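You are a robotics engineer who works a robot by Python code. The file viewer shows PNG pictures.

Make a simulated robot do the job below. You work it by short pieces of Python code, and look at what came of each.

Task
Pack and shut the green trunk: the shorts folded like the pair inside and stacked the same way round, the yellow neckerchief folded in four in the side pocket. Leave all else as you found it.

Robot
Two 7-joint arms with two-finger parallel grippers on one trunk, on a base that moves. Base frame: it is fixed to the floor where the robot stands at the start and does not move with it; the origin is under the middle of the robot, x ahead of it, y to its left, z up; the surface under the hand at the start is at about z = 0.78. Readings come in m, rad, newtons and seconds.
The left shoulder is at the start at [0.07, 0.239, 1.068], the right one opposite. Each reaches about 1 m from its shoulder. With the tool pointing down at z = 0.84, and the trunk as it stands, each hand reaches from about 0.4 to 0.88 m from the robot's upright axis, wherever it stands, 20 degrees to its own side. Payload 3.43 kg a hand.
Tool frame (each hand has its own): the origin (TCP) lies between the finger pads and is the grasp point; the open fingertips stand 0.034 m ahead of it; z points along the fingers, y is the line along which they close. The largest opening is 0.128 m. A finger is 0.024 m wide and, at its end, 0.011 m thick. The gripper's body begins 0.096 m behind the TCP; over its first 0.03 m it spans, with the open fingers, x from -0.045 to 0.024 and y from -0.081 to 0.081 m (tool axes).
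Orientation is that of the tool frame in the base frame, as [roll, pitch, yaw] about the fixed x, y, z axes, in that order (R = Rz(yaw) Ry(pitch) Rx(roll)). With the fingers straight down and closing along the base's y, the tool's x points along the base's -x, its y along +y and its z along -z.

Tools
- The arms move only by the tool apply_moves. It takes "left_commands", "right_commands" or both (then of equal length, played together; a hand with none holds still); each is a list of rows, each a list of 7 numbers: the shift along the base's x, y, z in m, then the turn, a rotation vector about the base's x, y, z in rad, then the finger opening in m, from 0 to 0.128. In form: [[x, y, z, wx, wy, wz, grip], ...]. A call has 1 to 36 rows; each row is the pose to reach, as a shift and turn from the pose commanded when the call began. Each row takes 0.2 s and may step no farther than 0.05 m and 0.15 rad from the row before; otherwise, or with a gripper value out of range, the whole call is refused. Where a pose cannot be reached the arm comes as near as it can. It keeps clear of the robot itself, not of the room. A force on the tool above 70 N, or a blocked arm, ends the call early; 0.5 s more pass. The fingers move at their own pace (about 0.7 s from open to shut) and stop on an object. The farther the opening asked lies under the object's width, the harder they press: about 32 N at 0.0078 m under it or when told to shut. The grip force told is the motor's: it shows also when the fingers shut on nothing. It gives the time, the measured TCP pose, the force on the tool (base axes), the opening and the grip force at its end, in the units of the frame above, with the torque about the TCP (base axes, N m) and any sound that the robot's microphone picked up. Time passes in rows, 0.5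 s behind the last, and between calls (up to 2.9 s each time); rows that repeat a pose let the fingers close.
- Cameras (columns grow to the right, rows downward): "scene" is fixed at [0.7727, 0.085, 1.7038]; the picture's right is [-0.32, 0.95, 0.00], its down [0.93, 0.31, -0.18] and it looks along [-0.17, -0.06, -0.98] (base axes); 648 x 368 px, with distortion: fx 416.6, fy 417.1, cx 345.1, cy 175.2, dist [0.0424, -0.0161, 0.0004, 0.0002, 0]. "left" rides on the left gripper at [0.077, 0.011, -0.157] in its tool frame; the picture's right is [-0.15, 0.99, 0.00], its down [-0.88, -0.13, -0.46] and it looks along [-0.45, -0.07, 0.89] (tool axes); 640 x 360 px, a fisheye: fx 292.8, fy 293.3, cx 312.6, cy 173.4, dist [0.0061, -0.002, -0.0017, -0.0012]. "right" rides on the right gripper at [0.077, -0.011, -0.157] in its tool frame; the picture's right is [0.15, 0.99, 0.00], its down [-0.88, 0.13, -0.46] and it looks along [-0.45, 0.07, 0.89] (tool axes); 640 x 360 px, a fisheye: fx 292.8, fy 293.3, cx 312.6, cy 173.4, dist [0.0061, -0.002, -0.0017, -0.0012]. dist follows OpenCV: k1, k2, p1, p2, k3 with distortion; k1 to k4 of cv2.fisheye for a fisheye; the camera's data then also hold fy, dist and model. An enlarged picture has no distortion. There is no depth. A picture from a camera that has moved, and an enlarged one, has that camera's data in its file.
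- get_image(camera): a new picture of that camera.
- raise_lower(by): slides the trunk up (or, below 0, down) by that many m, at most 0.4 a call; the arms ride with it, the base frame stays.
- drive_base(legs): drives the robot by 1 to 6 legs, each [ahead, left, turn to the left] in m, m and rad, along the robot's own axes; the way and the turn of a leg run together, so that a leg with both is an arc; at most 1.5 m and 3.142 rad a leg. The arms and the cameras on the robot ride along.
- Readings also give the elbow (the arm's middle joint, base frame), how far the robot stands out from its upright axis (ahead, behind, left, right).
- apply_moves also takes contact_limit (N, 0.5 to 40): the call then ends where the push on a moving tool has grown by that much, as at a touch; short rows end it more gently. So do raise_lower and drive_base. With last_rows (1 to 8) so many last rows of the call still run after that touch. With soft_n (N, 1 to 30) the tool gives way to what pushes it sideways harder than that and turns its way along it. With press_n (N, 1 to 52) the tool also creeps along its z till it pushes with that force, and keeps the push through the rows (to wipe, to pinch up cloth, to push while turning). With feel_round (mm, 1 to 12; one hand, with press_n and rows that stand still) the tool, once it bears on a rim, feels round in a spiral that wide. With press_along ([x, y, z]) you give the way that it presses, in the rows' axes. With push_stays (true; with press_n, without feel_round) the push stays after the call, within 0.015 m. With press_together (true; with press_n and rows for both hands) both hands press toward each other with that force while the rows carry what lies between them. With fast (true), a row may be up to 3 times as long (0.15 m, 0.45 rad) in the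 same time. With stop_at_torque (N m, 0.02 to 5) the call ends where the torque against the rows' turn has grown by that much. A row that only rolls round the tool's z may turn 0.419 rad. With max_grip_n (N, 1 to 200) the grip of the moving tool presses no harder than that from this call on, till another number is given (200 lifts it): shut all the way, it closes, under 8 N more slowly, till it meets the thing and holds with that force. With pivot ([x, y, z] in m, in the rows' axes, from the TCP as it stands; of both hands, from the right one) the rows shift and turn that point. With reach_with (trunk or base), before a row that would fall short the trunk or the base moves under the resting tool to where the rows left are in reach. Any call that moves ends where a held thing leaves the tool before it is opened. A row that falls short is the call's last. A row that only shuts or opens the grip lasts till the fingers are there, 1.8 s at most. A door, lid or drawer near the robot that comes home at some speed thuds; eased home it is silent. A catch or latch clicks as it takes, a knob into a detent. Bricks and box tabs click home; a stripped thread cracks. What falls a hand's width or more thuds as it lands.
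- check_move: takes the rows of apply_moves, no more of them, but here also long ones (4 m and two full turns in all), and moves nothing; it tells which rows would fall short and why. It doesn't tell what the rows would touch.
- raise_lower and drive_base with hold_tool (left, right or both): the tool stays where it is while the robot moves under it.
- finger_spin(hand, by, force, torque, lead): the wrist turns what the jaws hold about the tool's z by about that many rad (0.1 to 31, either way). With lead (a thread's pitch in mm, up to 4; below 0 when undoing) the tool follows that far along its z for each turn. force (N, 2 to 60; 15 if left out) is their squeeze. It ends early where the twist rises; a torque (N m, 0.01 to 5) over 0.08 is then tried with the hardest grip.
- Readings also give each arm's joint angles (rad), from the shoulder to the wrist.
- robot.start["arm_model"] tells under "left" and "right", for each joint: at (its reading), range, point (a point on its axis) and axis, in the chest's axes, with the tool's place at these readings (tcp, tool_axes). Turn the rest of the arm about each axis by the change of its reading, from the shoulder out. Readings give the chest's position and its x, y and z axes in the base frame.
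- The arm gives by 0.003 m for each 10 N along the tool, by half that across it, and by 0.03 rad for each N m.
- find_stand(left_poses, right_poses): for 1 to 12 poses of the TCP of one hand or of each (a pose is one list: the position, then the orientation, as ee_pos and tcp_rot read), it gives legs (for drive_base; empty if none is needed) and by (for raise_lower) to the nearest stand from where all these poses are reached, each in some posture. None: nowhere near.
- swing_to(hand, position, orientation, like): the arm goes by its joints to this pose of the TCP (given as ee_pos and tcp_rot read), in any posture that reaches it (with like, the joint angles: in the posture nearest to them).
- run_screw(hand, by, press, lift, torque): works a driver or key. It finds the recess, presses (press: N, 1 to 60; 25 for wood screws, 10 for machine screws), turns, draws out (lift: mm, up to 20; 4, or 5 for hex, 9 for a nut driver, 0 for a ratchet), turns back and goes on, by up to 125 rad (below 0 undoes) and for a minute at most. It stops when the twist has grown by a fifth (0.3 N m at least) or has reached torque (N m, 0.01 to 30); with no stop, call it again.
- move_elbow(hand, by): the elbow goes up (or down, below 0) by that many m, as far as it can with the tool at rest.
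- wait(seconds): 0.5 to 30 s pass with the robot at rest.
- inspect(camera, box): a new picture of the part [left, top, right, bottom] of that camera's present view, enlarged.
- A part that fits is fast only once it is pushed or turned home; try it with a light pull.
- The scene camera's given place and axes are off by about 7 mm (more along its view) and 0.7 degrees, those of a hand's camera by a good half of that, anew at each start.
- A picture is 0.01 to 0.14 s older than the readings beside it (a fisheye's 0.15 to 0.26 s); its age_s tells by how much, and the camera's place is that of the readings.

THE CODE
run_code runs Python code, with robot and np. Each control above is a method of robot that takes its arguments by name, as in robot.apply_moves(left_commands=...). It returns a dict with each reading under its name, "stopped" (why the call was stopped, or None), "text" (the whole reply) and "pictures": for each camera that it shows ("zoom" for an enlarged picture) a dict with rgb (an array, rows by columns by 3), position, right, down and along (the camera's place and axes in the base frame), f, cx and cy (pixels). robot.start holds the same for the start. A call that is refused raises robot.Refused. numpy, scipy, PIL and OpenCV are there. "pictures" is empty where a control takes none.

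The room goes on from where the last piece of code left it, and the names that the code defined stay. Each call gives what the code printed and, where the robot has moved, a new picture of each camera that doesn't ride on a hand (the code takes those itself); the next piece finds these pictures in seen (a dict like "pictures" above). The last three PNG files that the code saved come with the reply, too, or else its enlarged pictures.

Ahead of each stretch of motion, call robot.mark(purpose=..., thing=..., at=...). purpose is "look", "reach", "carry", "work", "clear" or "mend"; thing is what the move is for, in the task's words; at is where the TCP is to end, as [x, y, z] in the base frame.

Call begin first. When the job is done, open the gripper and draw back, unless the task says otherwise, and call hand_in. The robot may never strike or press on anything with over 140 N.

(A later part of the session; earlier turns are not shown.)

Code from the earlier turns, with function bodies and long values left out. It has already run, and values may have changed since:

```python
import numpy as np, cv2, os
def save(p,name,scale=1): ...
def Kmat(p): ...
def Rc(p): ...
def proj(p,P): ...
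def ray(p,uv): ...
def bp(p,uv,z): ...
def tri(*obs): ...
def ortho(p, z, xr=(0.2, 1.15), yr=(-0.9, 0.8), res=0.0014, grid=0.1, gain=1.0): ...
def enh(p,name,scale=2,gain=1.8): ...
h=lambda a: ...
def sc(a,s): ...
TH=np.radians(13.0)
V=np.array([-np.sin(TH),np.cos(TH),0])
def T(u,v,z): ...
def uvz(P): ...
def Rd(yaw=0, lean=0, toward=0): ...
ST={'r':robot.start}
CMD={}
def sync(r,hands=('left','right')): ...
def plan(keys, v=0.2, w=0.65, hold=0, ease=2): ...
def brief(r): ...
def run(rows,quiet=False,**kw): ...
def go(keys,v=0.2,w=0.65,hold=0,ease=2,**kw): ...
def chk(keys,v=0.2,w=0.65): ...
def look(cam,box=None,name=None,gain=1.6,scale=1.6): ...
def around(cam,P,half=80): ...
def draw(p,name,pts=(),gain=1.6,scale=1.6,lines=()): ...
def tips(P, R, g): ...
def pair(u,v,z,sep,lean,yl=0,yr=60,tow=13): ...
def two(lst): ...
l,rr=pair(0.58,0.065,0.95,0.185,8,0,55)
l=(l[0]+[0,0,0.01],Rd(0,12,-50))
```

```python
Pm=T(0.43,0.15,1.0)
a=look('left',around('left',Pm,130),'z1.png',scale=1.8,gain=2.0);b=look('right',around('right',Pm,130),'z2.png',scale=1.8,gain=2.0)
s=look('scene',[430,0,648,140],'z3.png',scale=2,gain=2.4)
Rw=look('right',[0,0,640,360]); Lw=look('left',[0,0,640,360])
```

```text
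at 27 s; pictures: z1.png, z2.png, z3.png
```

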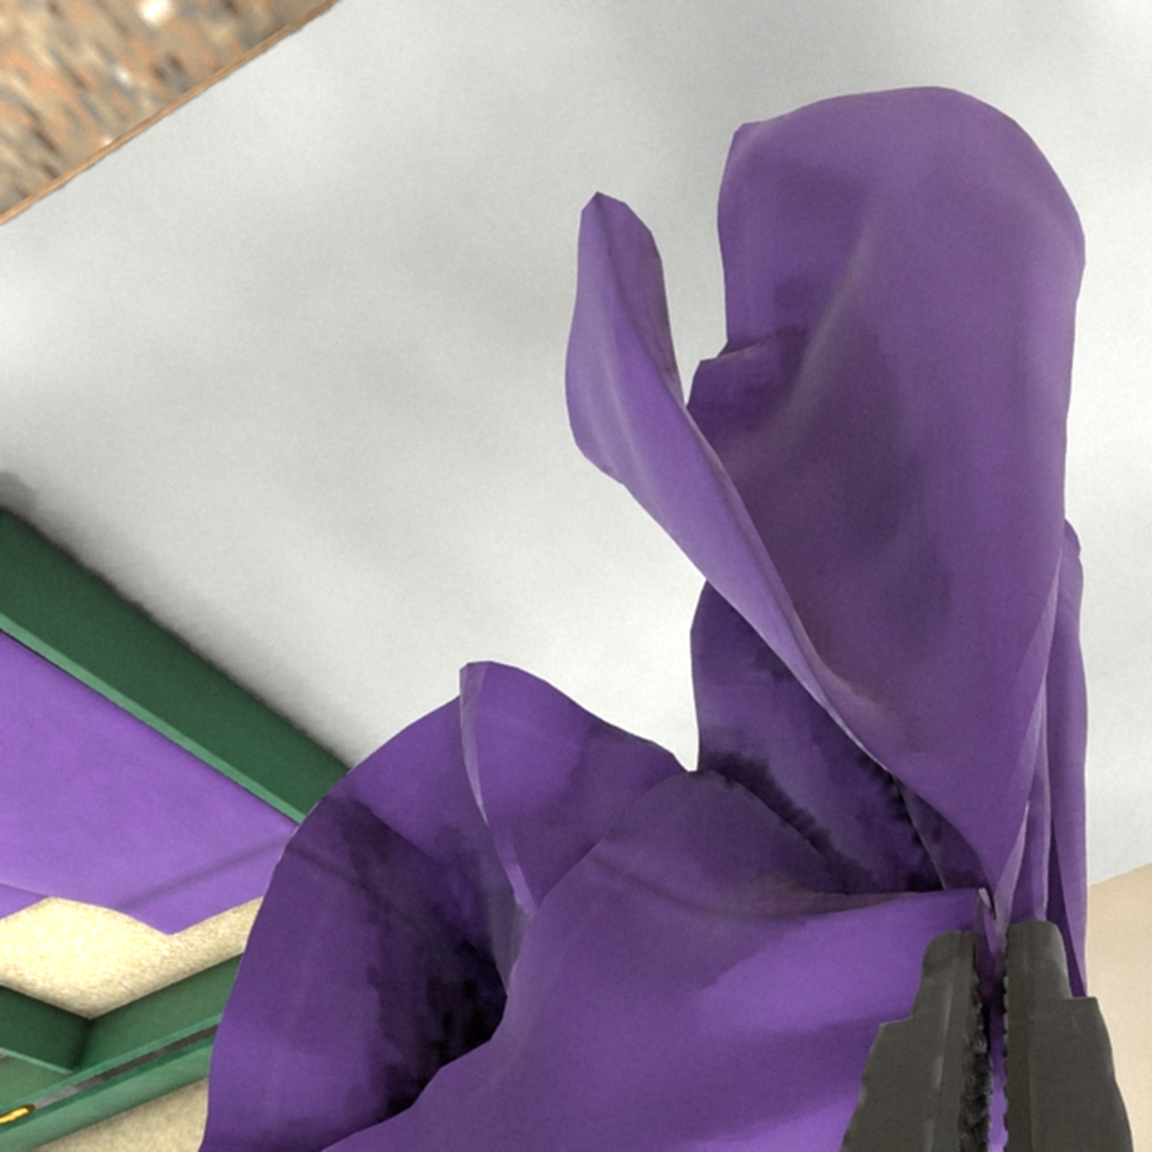

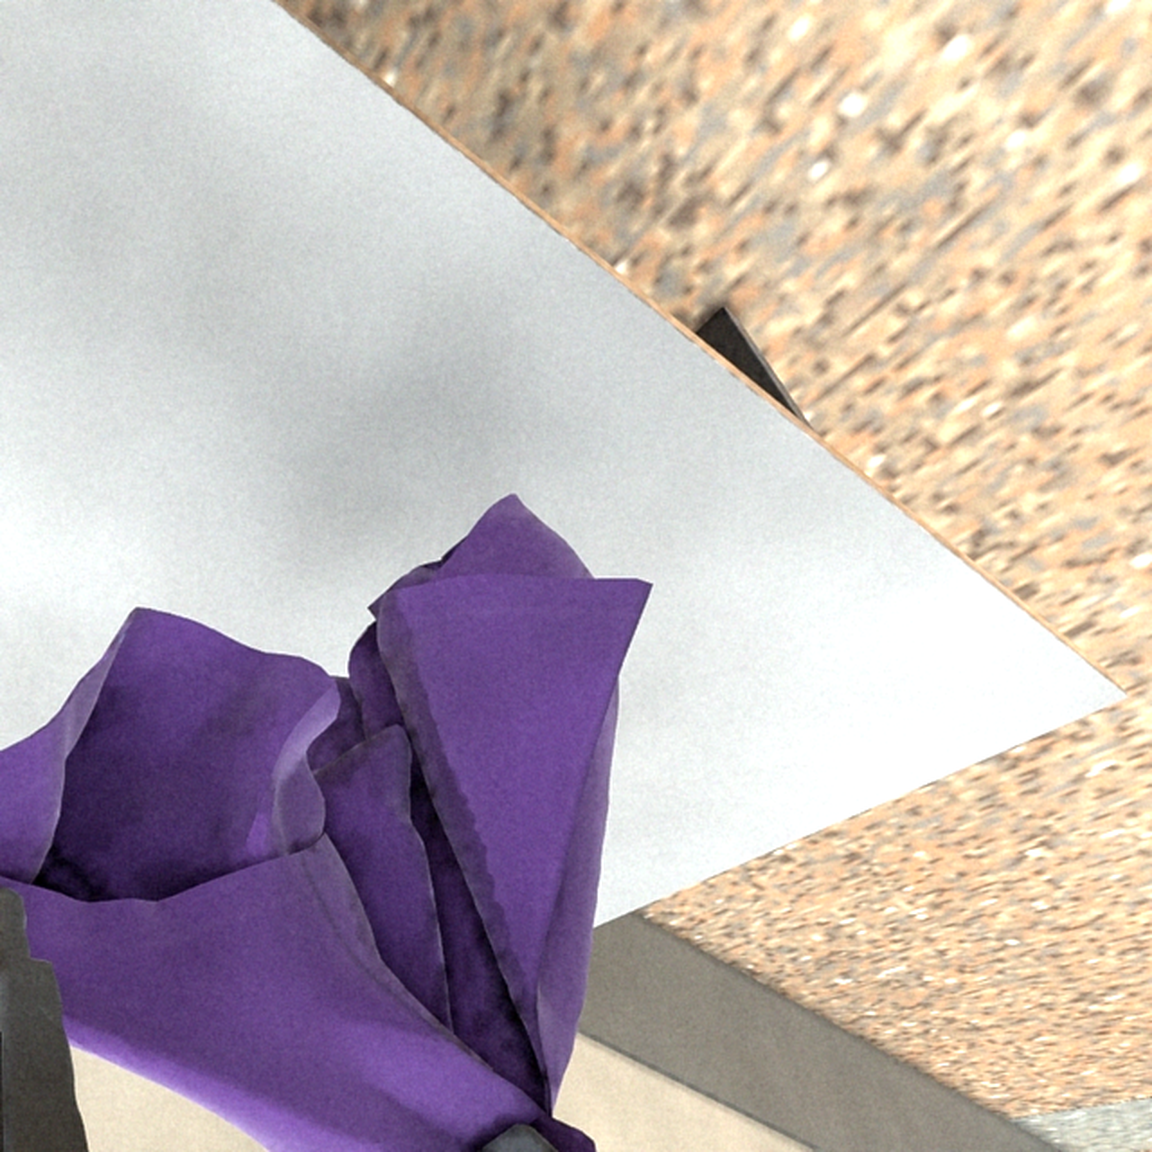

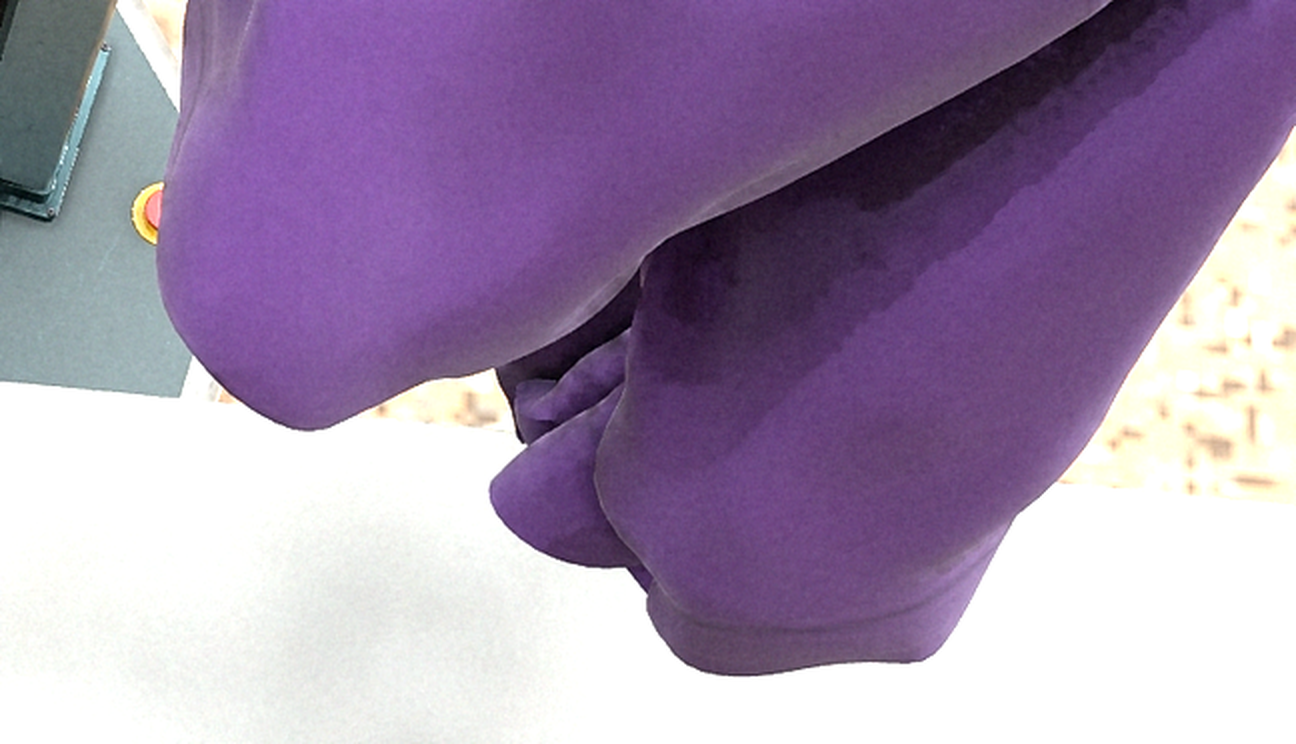

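```python
A_={'P1':(598,192),'P2':(740,125),'P3':(470,663),'P4':(700,362),'P5':(695,770),'P6':(1075,535),'P7':(570,420)}
B_={'q1':(651,583),'q2':(513,494),'q3':(137,607),'q4':(369,609),'q5':(330,678),'q6':(400,727),'q7':(325,840),'q8':(385,600)}
for n,pa in A_.items():
    for m,pb in B_.items():
        X,e=tri((a,sc(pa,1.8)),(b,sc(pb,1.8)))
        if e[0]<0.008 and 0.7<X[2]<1.4: print(n,m,uvz(X),round(e[0],4),'scene px',(proj(s,X)*2).round())
for hd in ('left','right'): print(uvz(CMD[hd][0]+CMD[hd][1].apply([0,0,0.03])))
print(uvz(a['position']),uvz(b['position']))
```

```text
P1 q1 [0.3539 0.1832 1.1194] 0.0052 scene px [710. -20.]
P1 q2 [0.3765 0.1648 1.0313] 0.0072 scene px [524. 200.]
P2 q1 [0.3668 0.2163 1.0732] 0.0044 scene px [746. 118.]
P2 q2 [0.3989 0.2059 0.9497] 0.0065 scene px [547. 382.]
P3 q4 [0.4001 0.0936 1.1629] 0.0062 scene px [450.   8.]
P3 q5 [0.4091 0.0952 1.1705] 0.0054 scene px [465.  23.]
P3 q6 [0.3959 0.1116 1.198 ] 0.006 scene px [572. -83.]
P5 q7 [0.4544 0.1348 1.191 ] 0.005 scene px [649. 152.]
[0.4472 0.2175 1.3054]
[0.4464 0.0083 1.3053]
[0.2787 0.2451 1.4171] [ 0.2815 -0.0296  1.4187]
at 27 s; pictures: none, as the robot has not moved
```

```python
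def base_now(): return np.array(ST['r']['robot x, y, heading'])
def drive_to(u,v,hd=TH,**kw):
    x,y,h0=base_now(); P=T(u,v,0); d=P[:2]-[x,y]; dh=hd-h0
    # arc: body-frame constant twist
    c,s_=np.cos(h0),np.sin(h0); db=np.array([c*d[0]+s_*d[1],-s_*d[0]+c*d[1]])
    if abs(dh)>1e-4:
        M=np.array([[np.sin(dh),-(1-np.cos(dh))],[1-np.cos(dh),np.sin(dh)]])/dh; db=np.linalg.solve(M,db)
    r=robot.drive_base(legs=[[float(db[0]),float(db[1]),float(dh)]],**kw); ST['r']=r; sync(r); brief(r)
    b_=base_now(); print('base uv',uvz([b_[0],b_[1],0])[:2],np.degrees(b_[2]))
    return r
robot.mark(purpose='carry',thing='shorts',at=list(T(0.45,0.0,0.86)))
r=go({'left':[(CMD['left'][0]-V*0.012,None,None)]},v=0.05)
r=drive_to(0.03,0.10)
seq=[pair(0.62,0.17,1.31,0.19,35,13,43),pair(0.80,0.12,1.22,0.19,35,13,43),pair(0.74,0.11,1.05,0.19,25,13,43),pair(0.58,0.11,0.90,0.19,10,13,43),pair(0.45,0.11,0.86,0.19,0,13,43)]
chk(two(seq),v=0.2)
```

```text
t=28.0 stopped=None
 left pos [0.372  0.2952 1.3311] uvz [0.4289 0.204  1.3311] F [ 2.2 -9.  -2.6] w 0.0050 ff 31.6
 right pos [0.4169 0.1018 1.3302] uvz [0.4291 0.0054 1.3302] F [-3.1  9.  -1. ] w 0.0028 ff 8.1
 left joints allow a turn about the tool's z of: [4.014, -1.92]
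t=30.0 stopped=None
 left pos [0.3098 0.4711 1.3315] uvz [0.4078 0.3893 1.3315] F [ 4.4 -7.8 -2.8] w 0.0050 ff 31.7
 right pos [0.395  0.292  1.3305] uvz [0.4506 0.1957 1.3305] F [-5.4  8.3 -0.6] w 0.0028 ff 8.0
base uv [0.0296 0.0965] 12.719663051904275
28 rows: every row is in reach
at 30 s; pictures: scene
```

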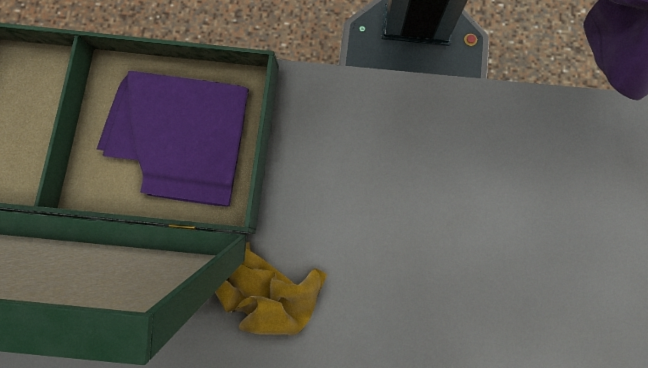

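```python
seq=[pair(0.62,0.19,1.31,0.18,35,13,43),pair(0.82,0.13,1.24,0.18,35,13,43),pair(0.76,0.12,1.05,0.18,25,13,43),pair(0.59,0.12,0.90,0.18,10,13,43),pair(0.45,0.12,0.855,0.18,0,13,43)]
r=go(two(seq),v=0.2)
s=look('scene',[330,60,600,300],'z3.png',scale=2,gain=2.0)
a=look('left',[0,0,640,360],'z1.png',scale=1.4);b=look('right',[0,0,640,360],'z2.png',scale=1.4)
```

```text
t=39.5 stopped=None
 left pos [0.3911 0.3059 0.8547] uvz [0.4499 0.2101 0.8547] F [ 1.5 -1.1  0.1] w 0.0048 ff 31.7
 right pos [0.4313 0.1309 0.8547] uvz [0.4497 0.0305 0.8547] F [-0.4  1.3  0.2] w 0.0024 ff 7.0
 left joints allow a turn about the tool's z of: [4.712, -1.222] | right joints allow a turn about the tool's z of: [4.887, -1.047]
at 41 s; pictures: scene, z3.png, z1.png, z2.png
```

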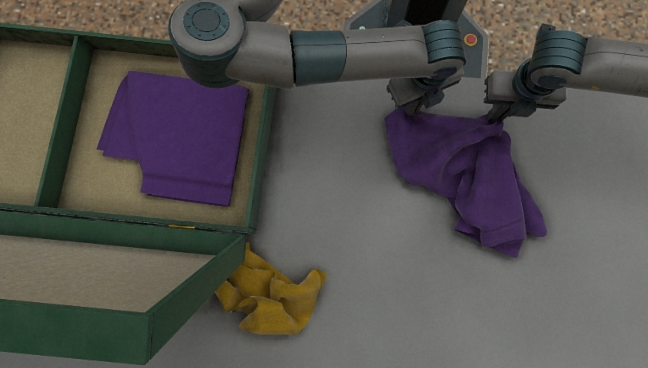

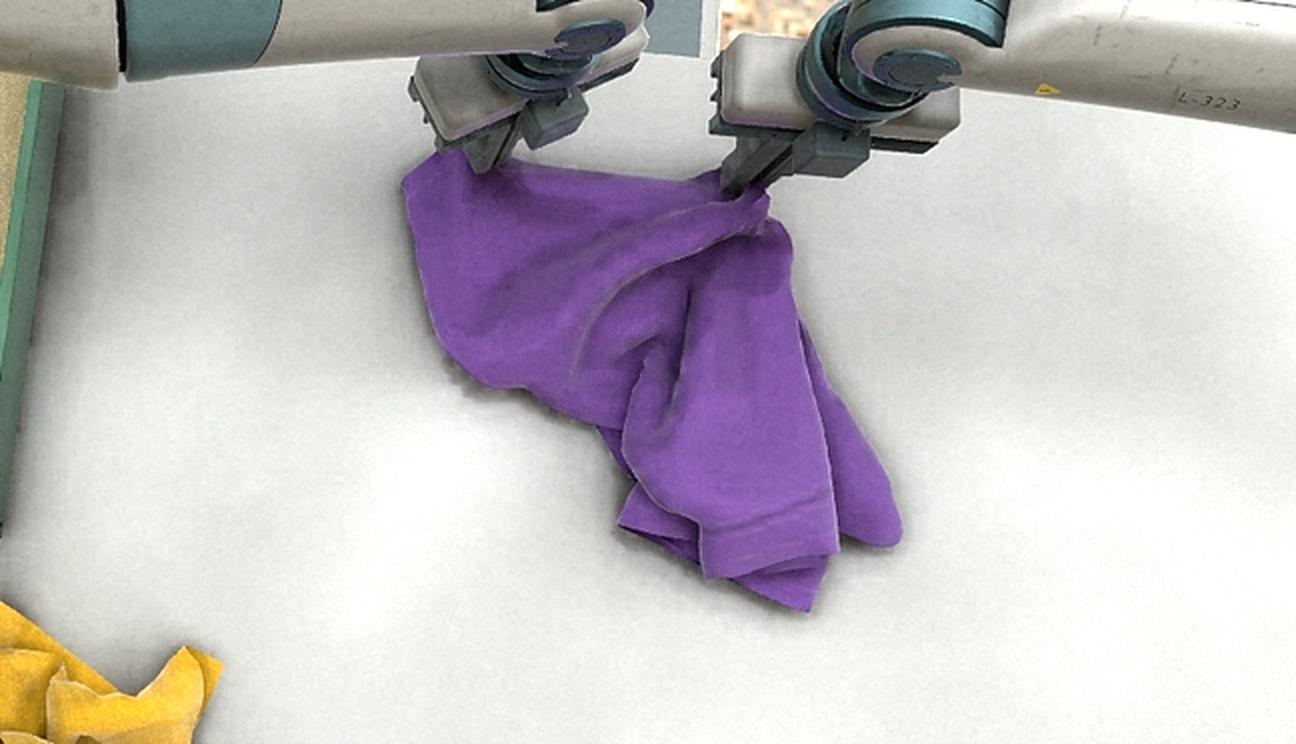

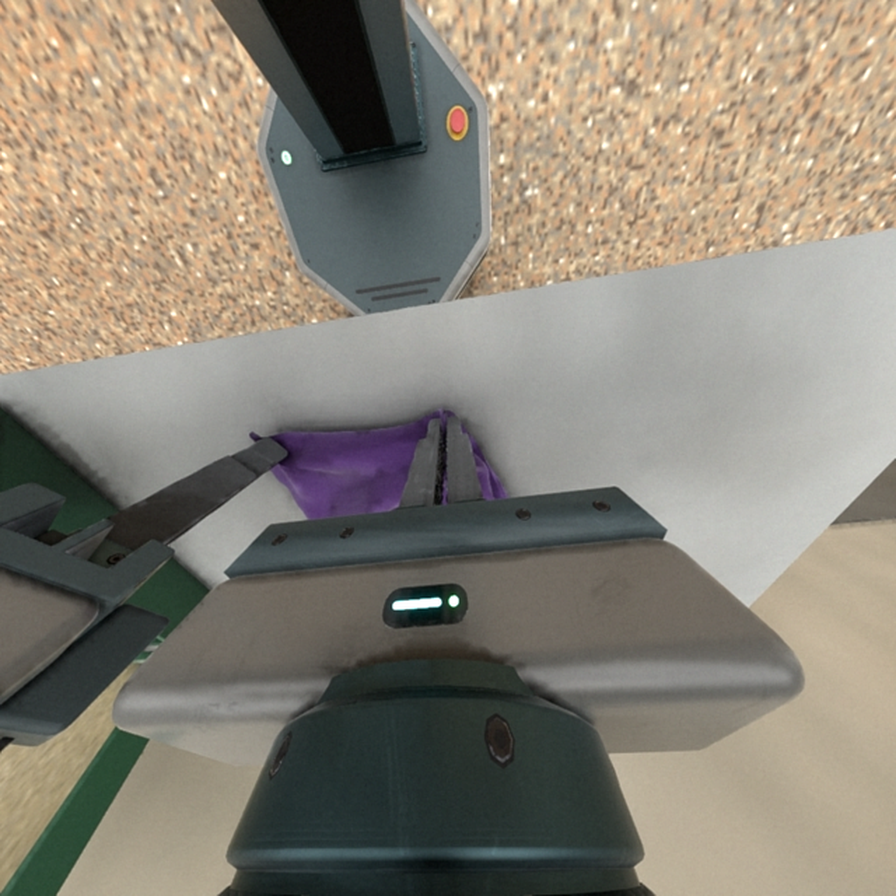

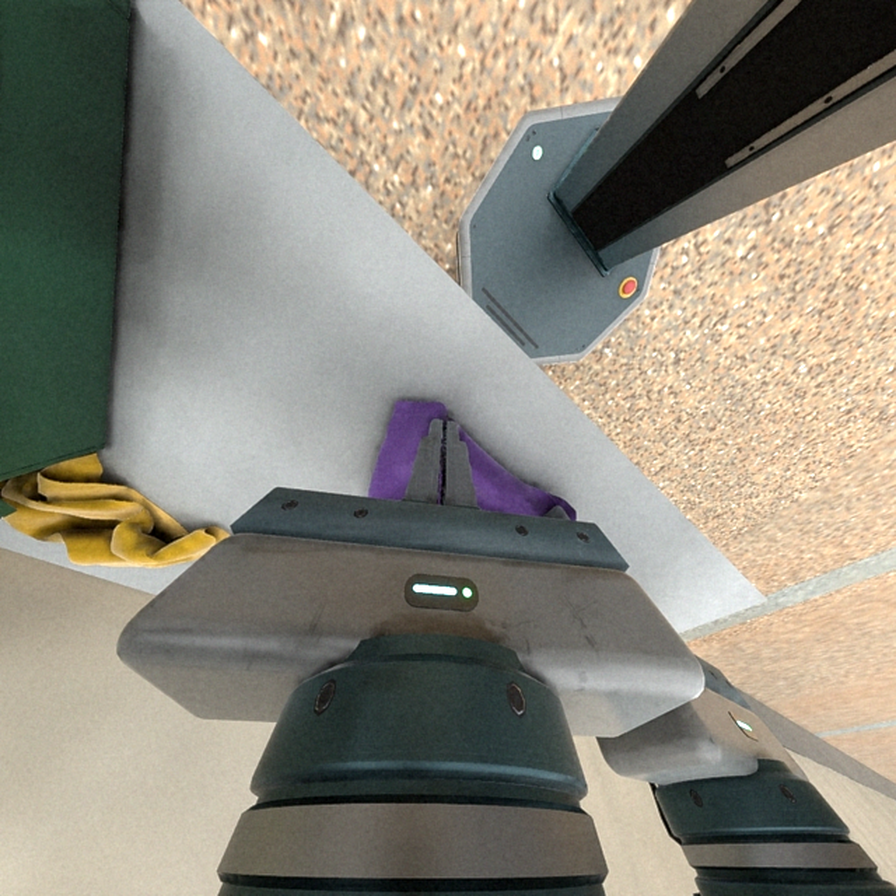

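```python
s=look('scene',[440,185,560,265],'z3.png',scale=2.2,gain=2.2)
s2=look('scene',[375,100,560,265],'z2.png',scale=2.2,gain=2.0)
print(s['f'],s2['f'])
```

```text
1945.4 942.2
at 45 s; pictures: z3.png, z2.png
```

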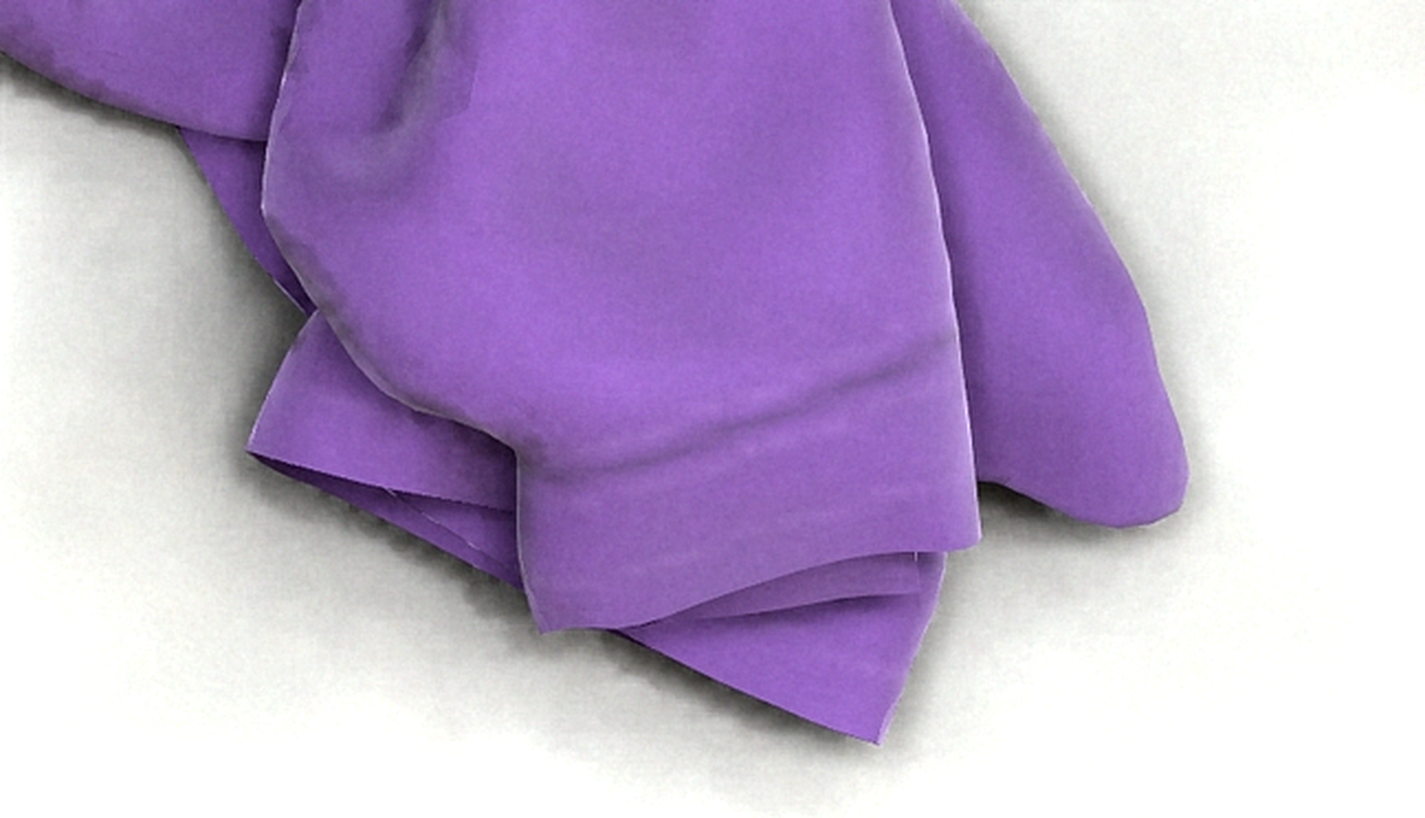

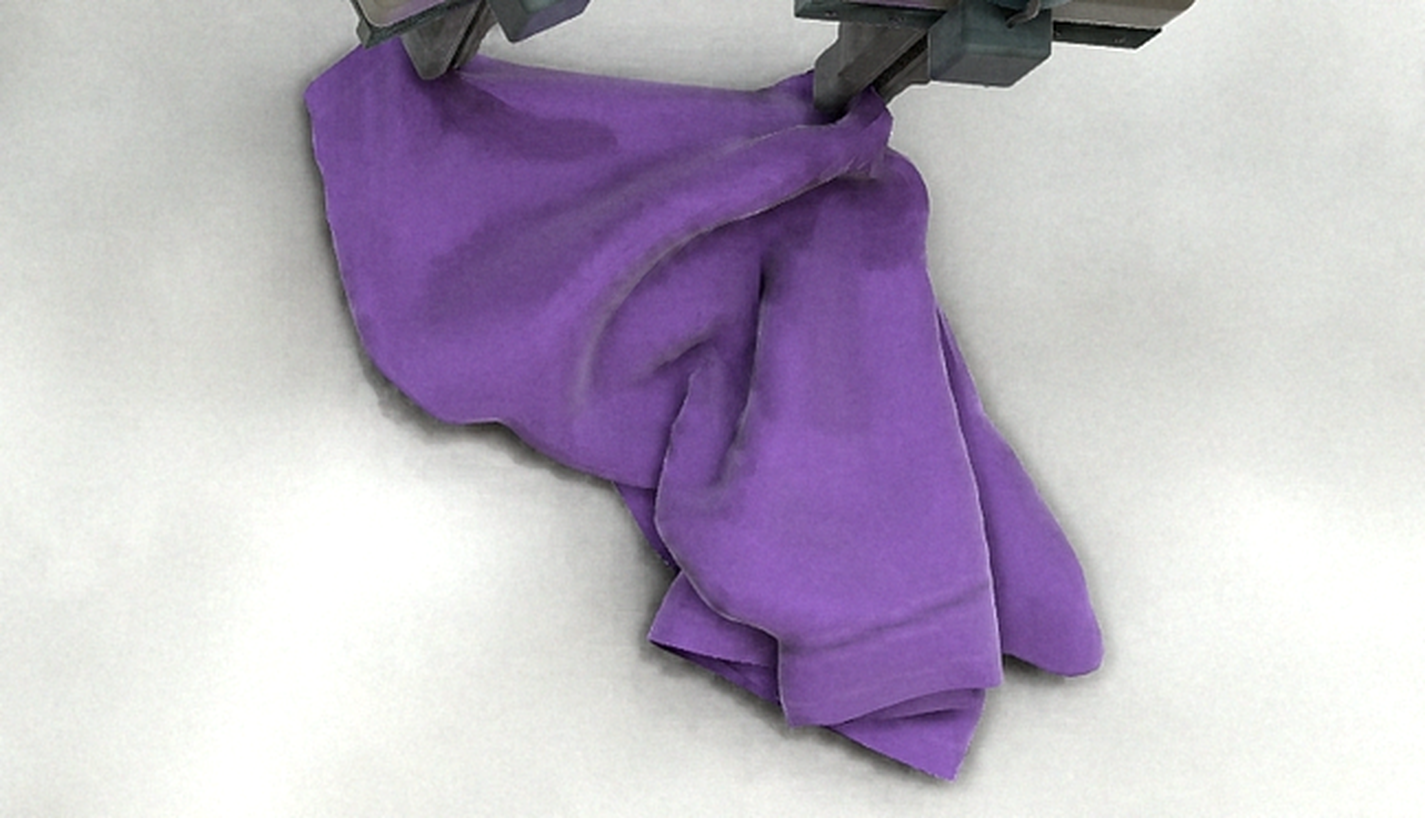

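```python
W2=bp(s,sc((878,743),2.2),0.784); W1=bp(s,sc((541,632),2.2),0.80)
print(W2,uvz(W2),W1,uvz(W1))
hv=lambda d:np.array([np.cos(np.radians(d)),np.sin(np.radians(d)),0])
g2=W2+hv(-138)*0.02; g2[2]=0.875
robot.mark(purpose='clear',thing='shorts',at=list(CMD['left'][0]+[0,0,0.05]))
r=run({'left_commands':[[0,0,0,0,0,0,0.035]],'right_commands':[[0,0,0,0,0,0,0.035]]},quiet=True)
keys={'left':[(T(0.46,0.215,0.91),None,None),(T(0.68,0.26,0.93),Rd(32),None),(g2,Rd(42),0.035)],
      'right':[(T(0.46,0.025,0.91),None,None),(T(0.53,-0.02,0.94),Rd(15),None),(T(0.60,-0.04,0.95),Rd(-5),0.035)]}
chk(keys)
robot.mark(purpose='reach',thing='shorts',at=[g2[0],g2[1],0.818])
r=go(keys)
a=look('left',around('left',W2,90))
draw(a,'z1.png',[W2],lines=tips([g2[0],g2[1],0.818],Rd(42),0.035),gain=1.8)
```

```text
[0.6631 0.4359 0.784 ] [0.7441 0.2756 0.784 ] [0.6654 0.3577 0.8   ] [0.7288 0.1988 0.8   ]
12 rows: every row is in reach
t=49.2 stopped=None
 left pos [0.6479 0.423  0.8748] uvz [0.7264 0.2664 0.8748] F [-0.3  0.2  0.2] w 0.0348 ff 0.0
 right pos [0.5929 0.097  0.9499] uvz [ 0.5995 -0.0389  0.9499] F [-0.9 -0.1  0. ] w 0.0344 ff 0.0
 left joints allow a turn about the tool's z of: [4.363, -1.571] | right joints allow a turn about the tool's z of: [4.887, -1.396]
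at 49 s; pictures: scene, z1.png
```

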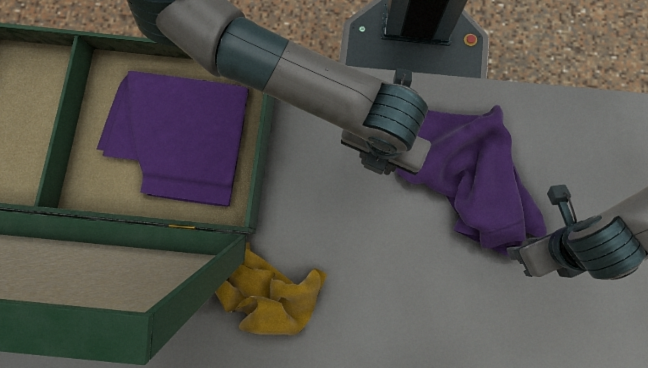

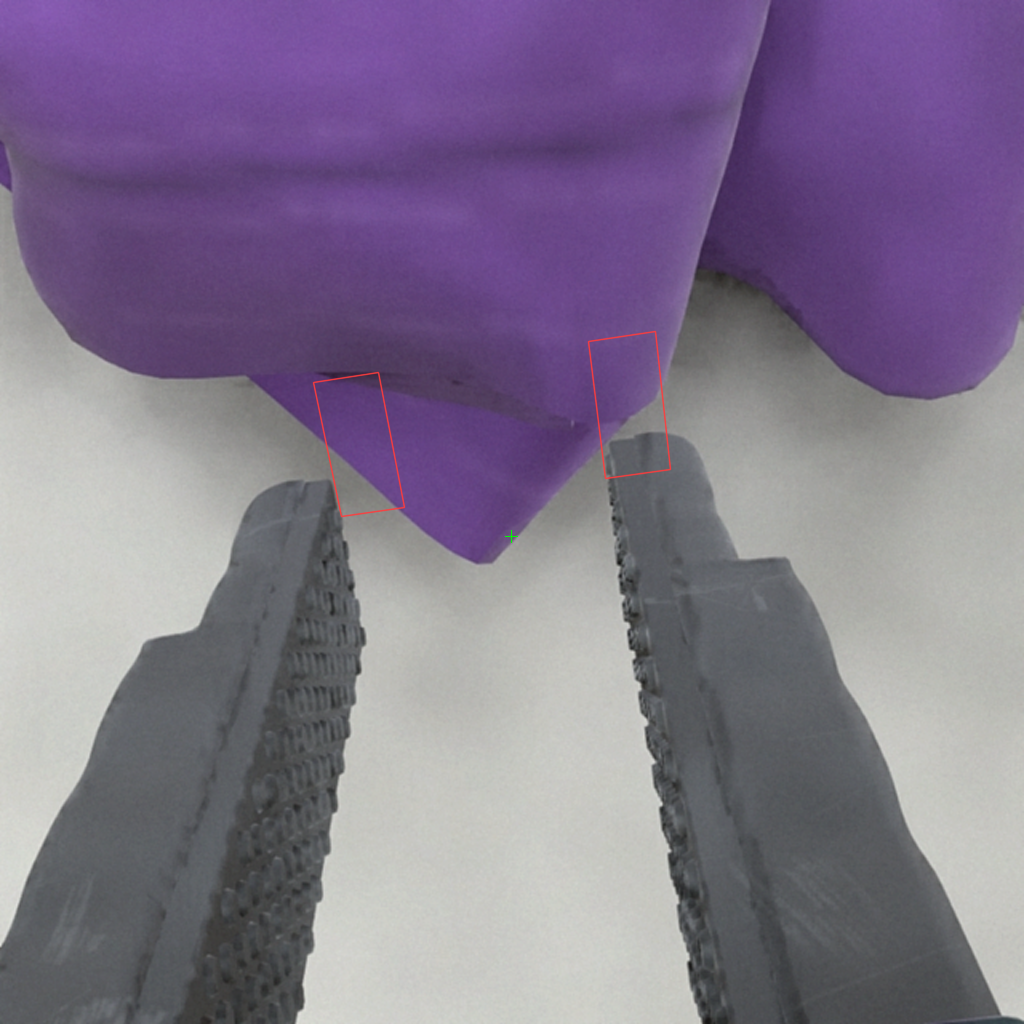

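```python
for n,pa,ps in [('tip',(483,563),(878,743)),('fold',(657,400),(980,542)),('mid',(575,425),(915,593)),('W1',(130,372),(541,632))]:
    X,e=tri((a,sc(pa,1.6)),(s,sc(ps,2.2))); print(n,X,uvz(X),e)
tip=bp(a,sc((483,563),1.6),0.785); print(tip)
g2=tip+hv(-138)*0.019; g2[2]=0.818
draw(s,'z2.png',[tip],lines=tips(g2,Rd(42),0.032),gain=2,scale=2)
```

```text
tip [0.6649 0.431  0.7981] [0.7448 0.2704 0.7981] [0.0004725057990400603, 0.00047250579904002183]
fold [0.622  0.4323 0.8213] [0.7033 0.2813 0.8213] [0.0009119235508586532, 0.0009119235508589225]
mid [0.6343 0.4274 0.8084] [0.7142 0.2738 0.8084] [0.0011088173172036303, 0.0011088173172036162]
W1 [0.6672 0.3639 0.793 ] [0.7319 0.2045 0.793 ] [0.004772016545753247, 0.004772016545753216]
[0.6697 0.4344 0.785 ]
at 49 s; pictures: z2.png
```

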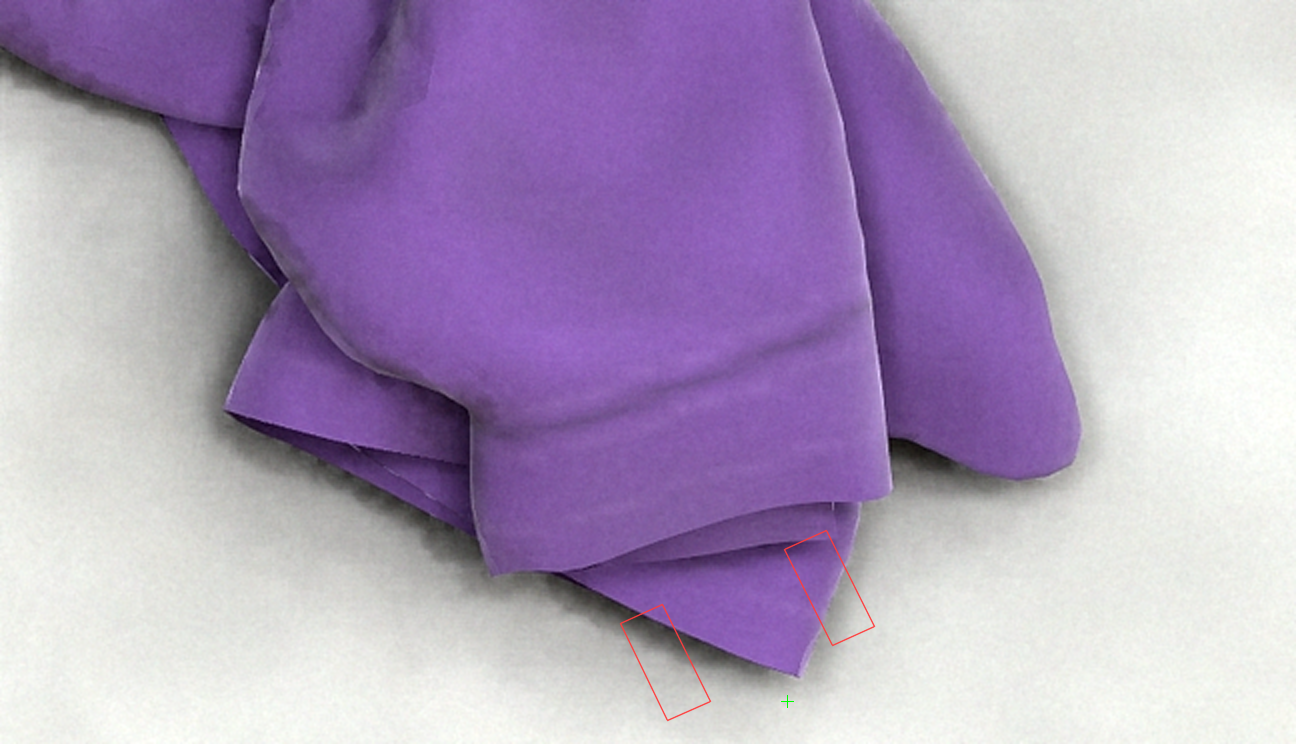

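```python
def touch(hands,z=0.808,lim=4):
    return go({hd:[(np.r_[CMD[hd][0][:2],z],None,None)] for hd in hands},v=0.025,ease=0,contact_limit=lim,quiet=True)
def grip(hands,g=0.0,**kw):
    return run({hd+'_commands':[[0,0,0,0,0,0,g]] for hd in hands},**kw)
r=go({'left':[([0.6565,0.418,0.85],Rd(25),0.030),([0.6565,0.418,0.826],None,None)]},v=0.1,quiet=True)
r=touch(['left']); brief(r)
a1=look('left',around('left',tip,90),'z1.png',gain=1.8)
r=grip(['left'])
a2=look('left',around('left',tip,90),'z2.png',gain=1.8)
```

```text
t=52.4 stopped=stopped in row 4 (left hand): the force on the tool changed by as much as was asked; the commanded pose now lies on the row's line, as far along as the tool got
 left pos [0.6558 0.4183 0.818 ] uvz [0.7331 0.2601 0.818 ] F [ 0.  -0.2  2.5] w 0.0302 ff 0.4
 right pos [0.5929 0.097  0.9496] uvz [ 0.5995 -0.0389  0.9496] F [-0.9  0.5 -0.2] w 0.0344 ff 0.1
 left joints allow a turn about the tool's z of: [4.014, -1.92] | stopped in row 4 (left hand): the force on the tool changed by as much as was asked; the commanded pose now lies on the row's line, as far along as the tool got
t=57.9 stopped=None
 left pos [0.6561 0.4185 0.8178] uvz [0.7334 0.2602 0.8178] F [-0.2  0.1  3.1] w 0.0014 ff 1.3
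 right pos [0.5928 0.097  0.9499] uvz [ 0.5994 -0.0388  0.9499] F [-0.6  0.5 -0.2] w 0.0344 ff 0.1
 left joints allow a turn about the tool's z of: [4.014, -1.92]
at 58 s; pictures: scene, z1.png, z2.png
```

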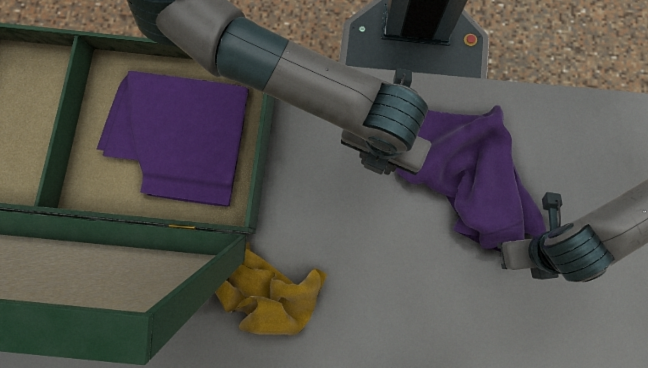

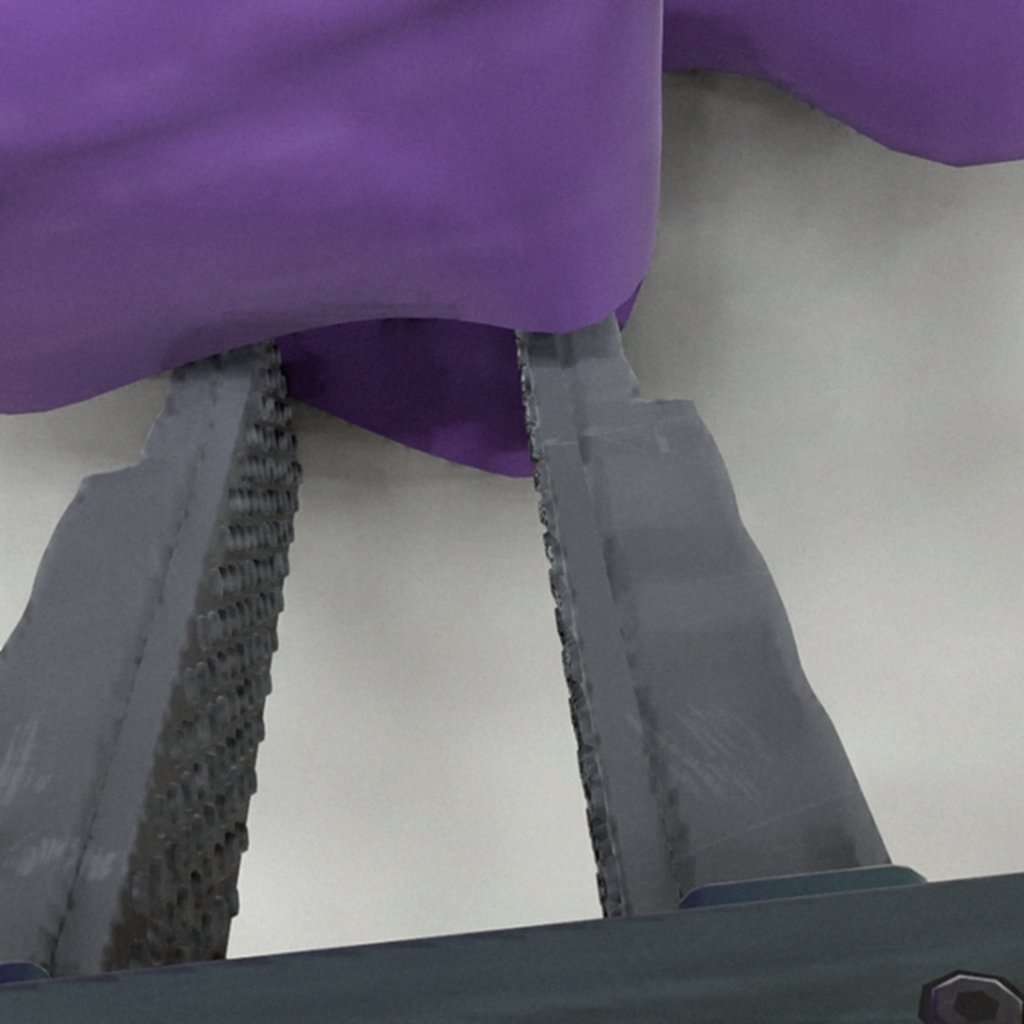

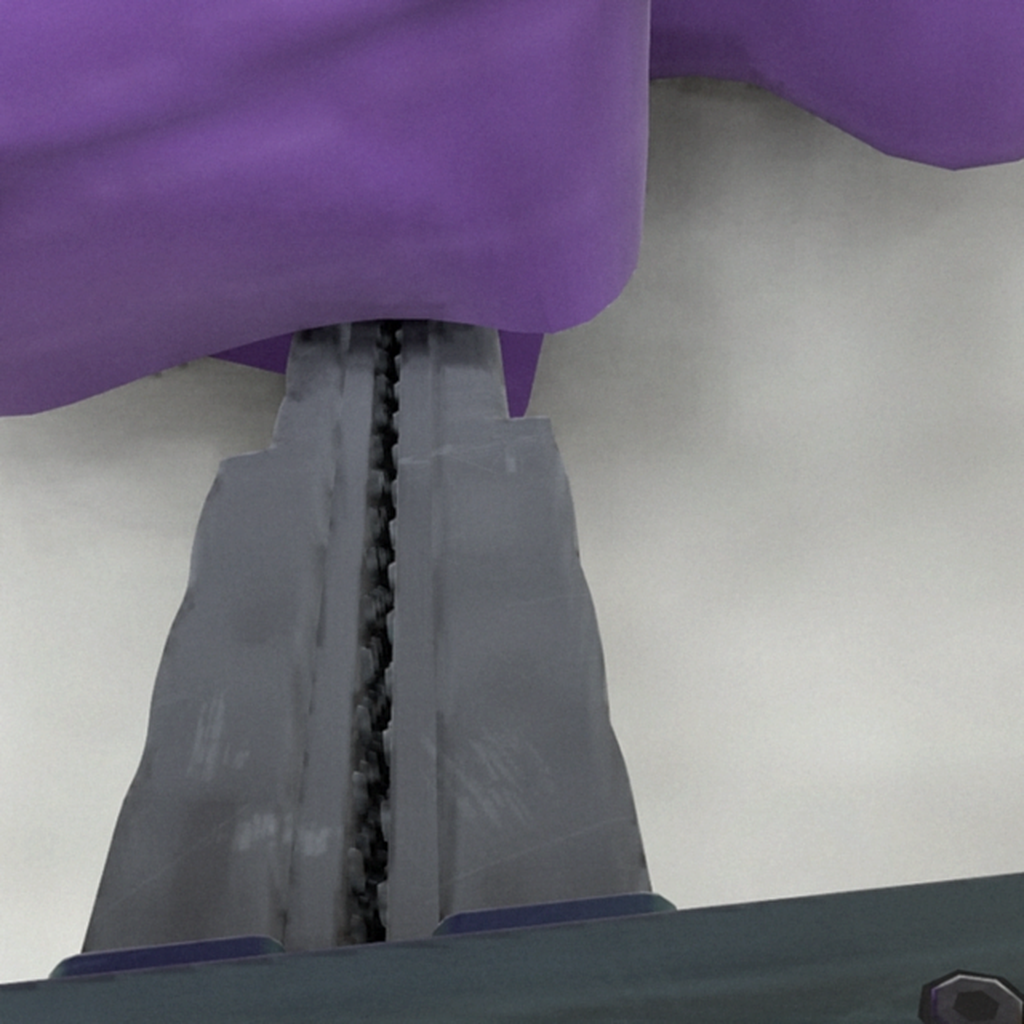

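```python
P=np.array([0.656,0.418,0.79])
b=look('right',around('right',P,35),'z1.png',gain=1.8)
s3=look('scene',around('scene',P,35),'z2.png',gain=2.2,scale=2)
```

```text
at 59 s; pictures: z1.png, z2.png
```

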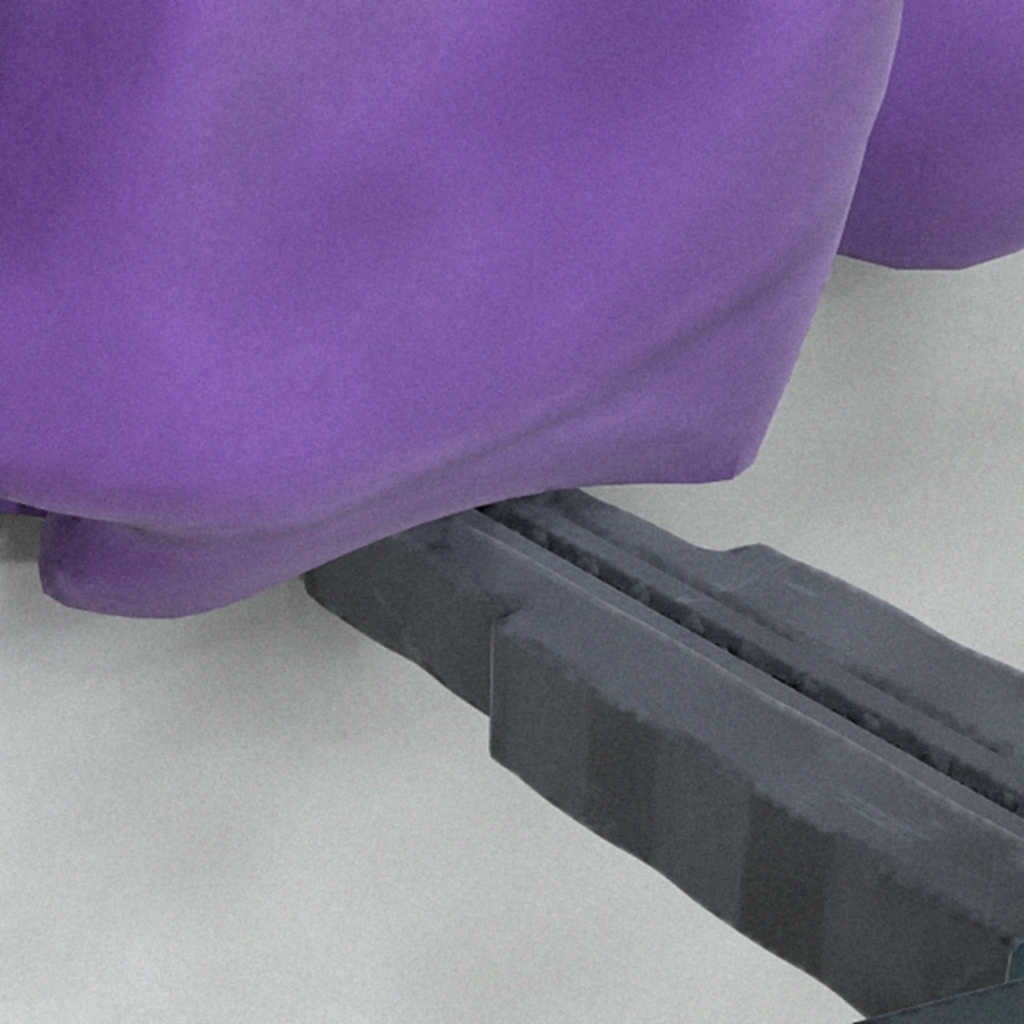

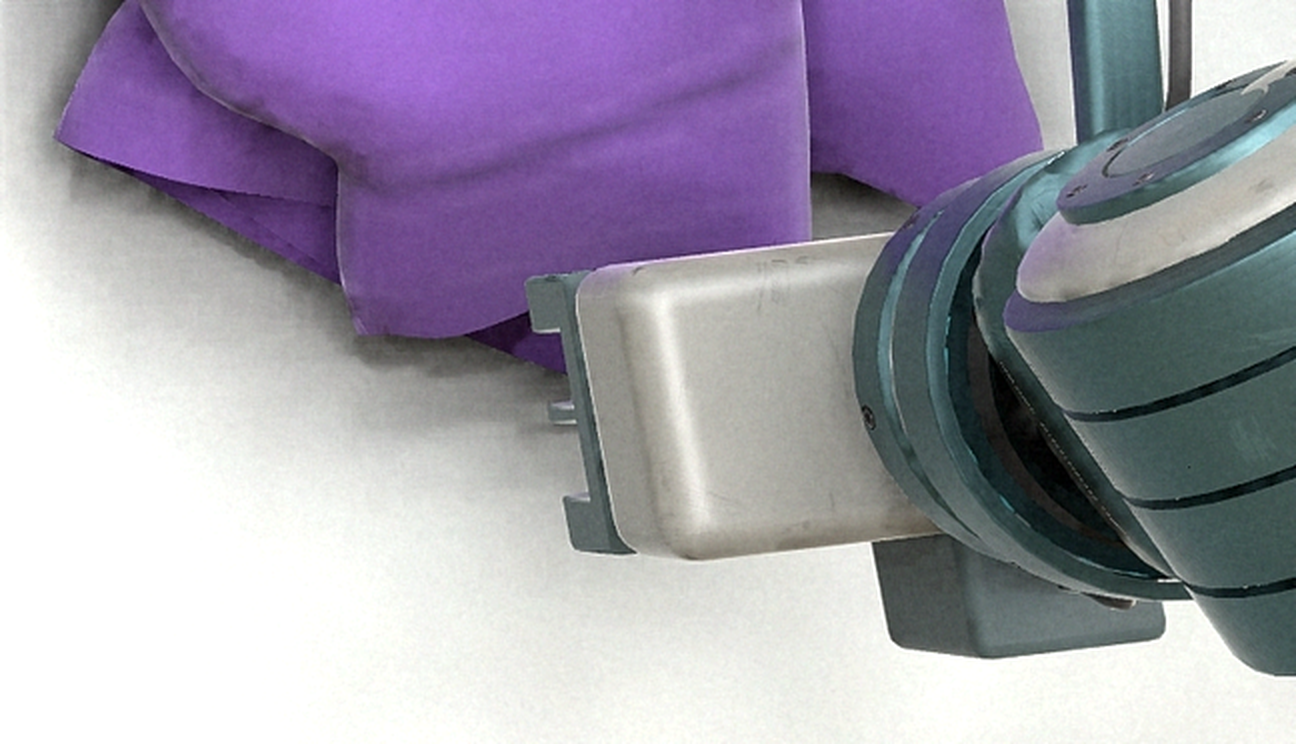

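```python
robot.mark(purpose='work',thing='shorts',at=list(T(0.76,0.34,0.84)))
r=go({'left':[(T(0.742,0.28,0.828),None,None),(T(0.755,0.335,0.84),Rd(30),None)]},v=0.1)
a2=look('left',around('left',T(0.74,0.3,0.79),120),'z2.png',gain=1.8)
```

```text
t=61.0 stopped=None
 left pos [0.6603 0.4967 0.8395] uvz [0.7551 0.3354 0.8395] F [ 0.1 -0.3  0.3] w 0.0000 ff 25.8
 right pos [0.5928 0.0973 0.9499] uvz [ 0.5995 -0.0385  0.9499] F [-0.7  0.4 -0.3] w 0.0344 ff 0.1
 left joints allow a turn about the tool's z of: [4.014, -1.92]
at 61 s; pictures: scene, z2.png
```

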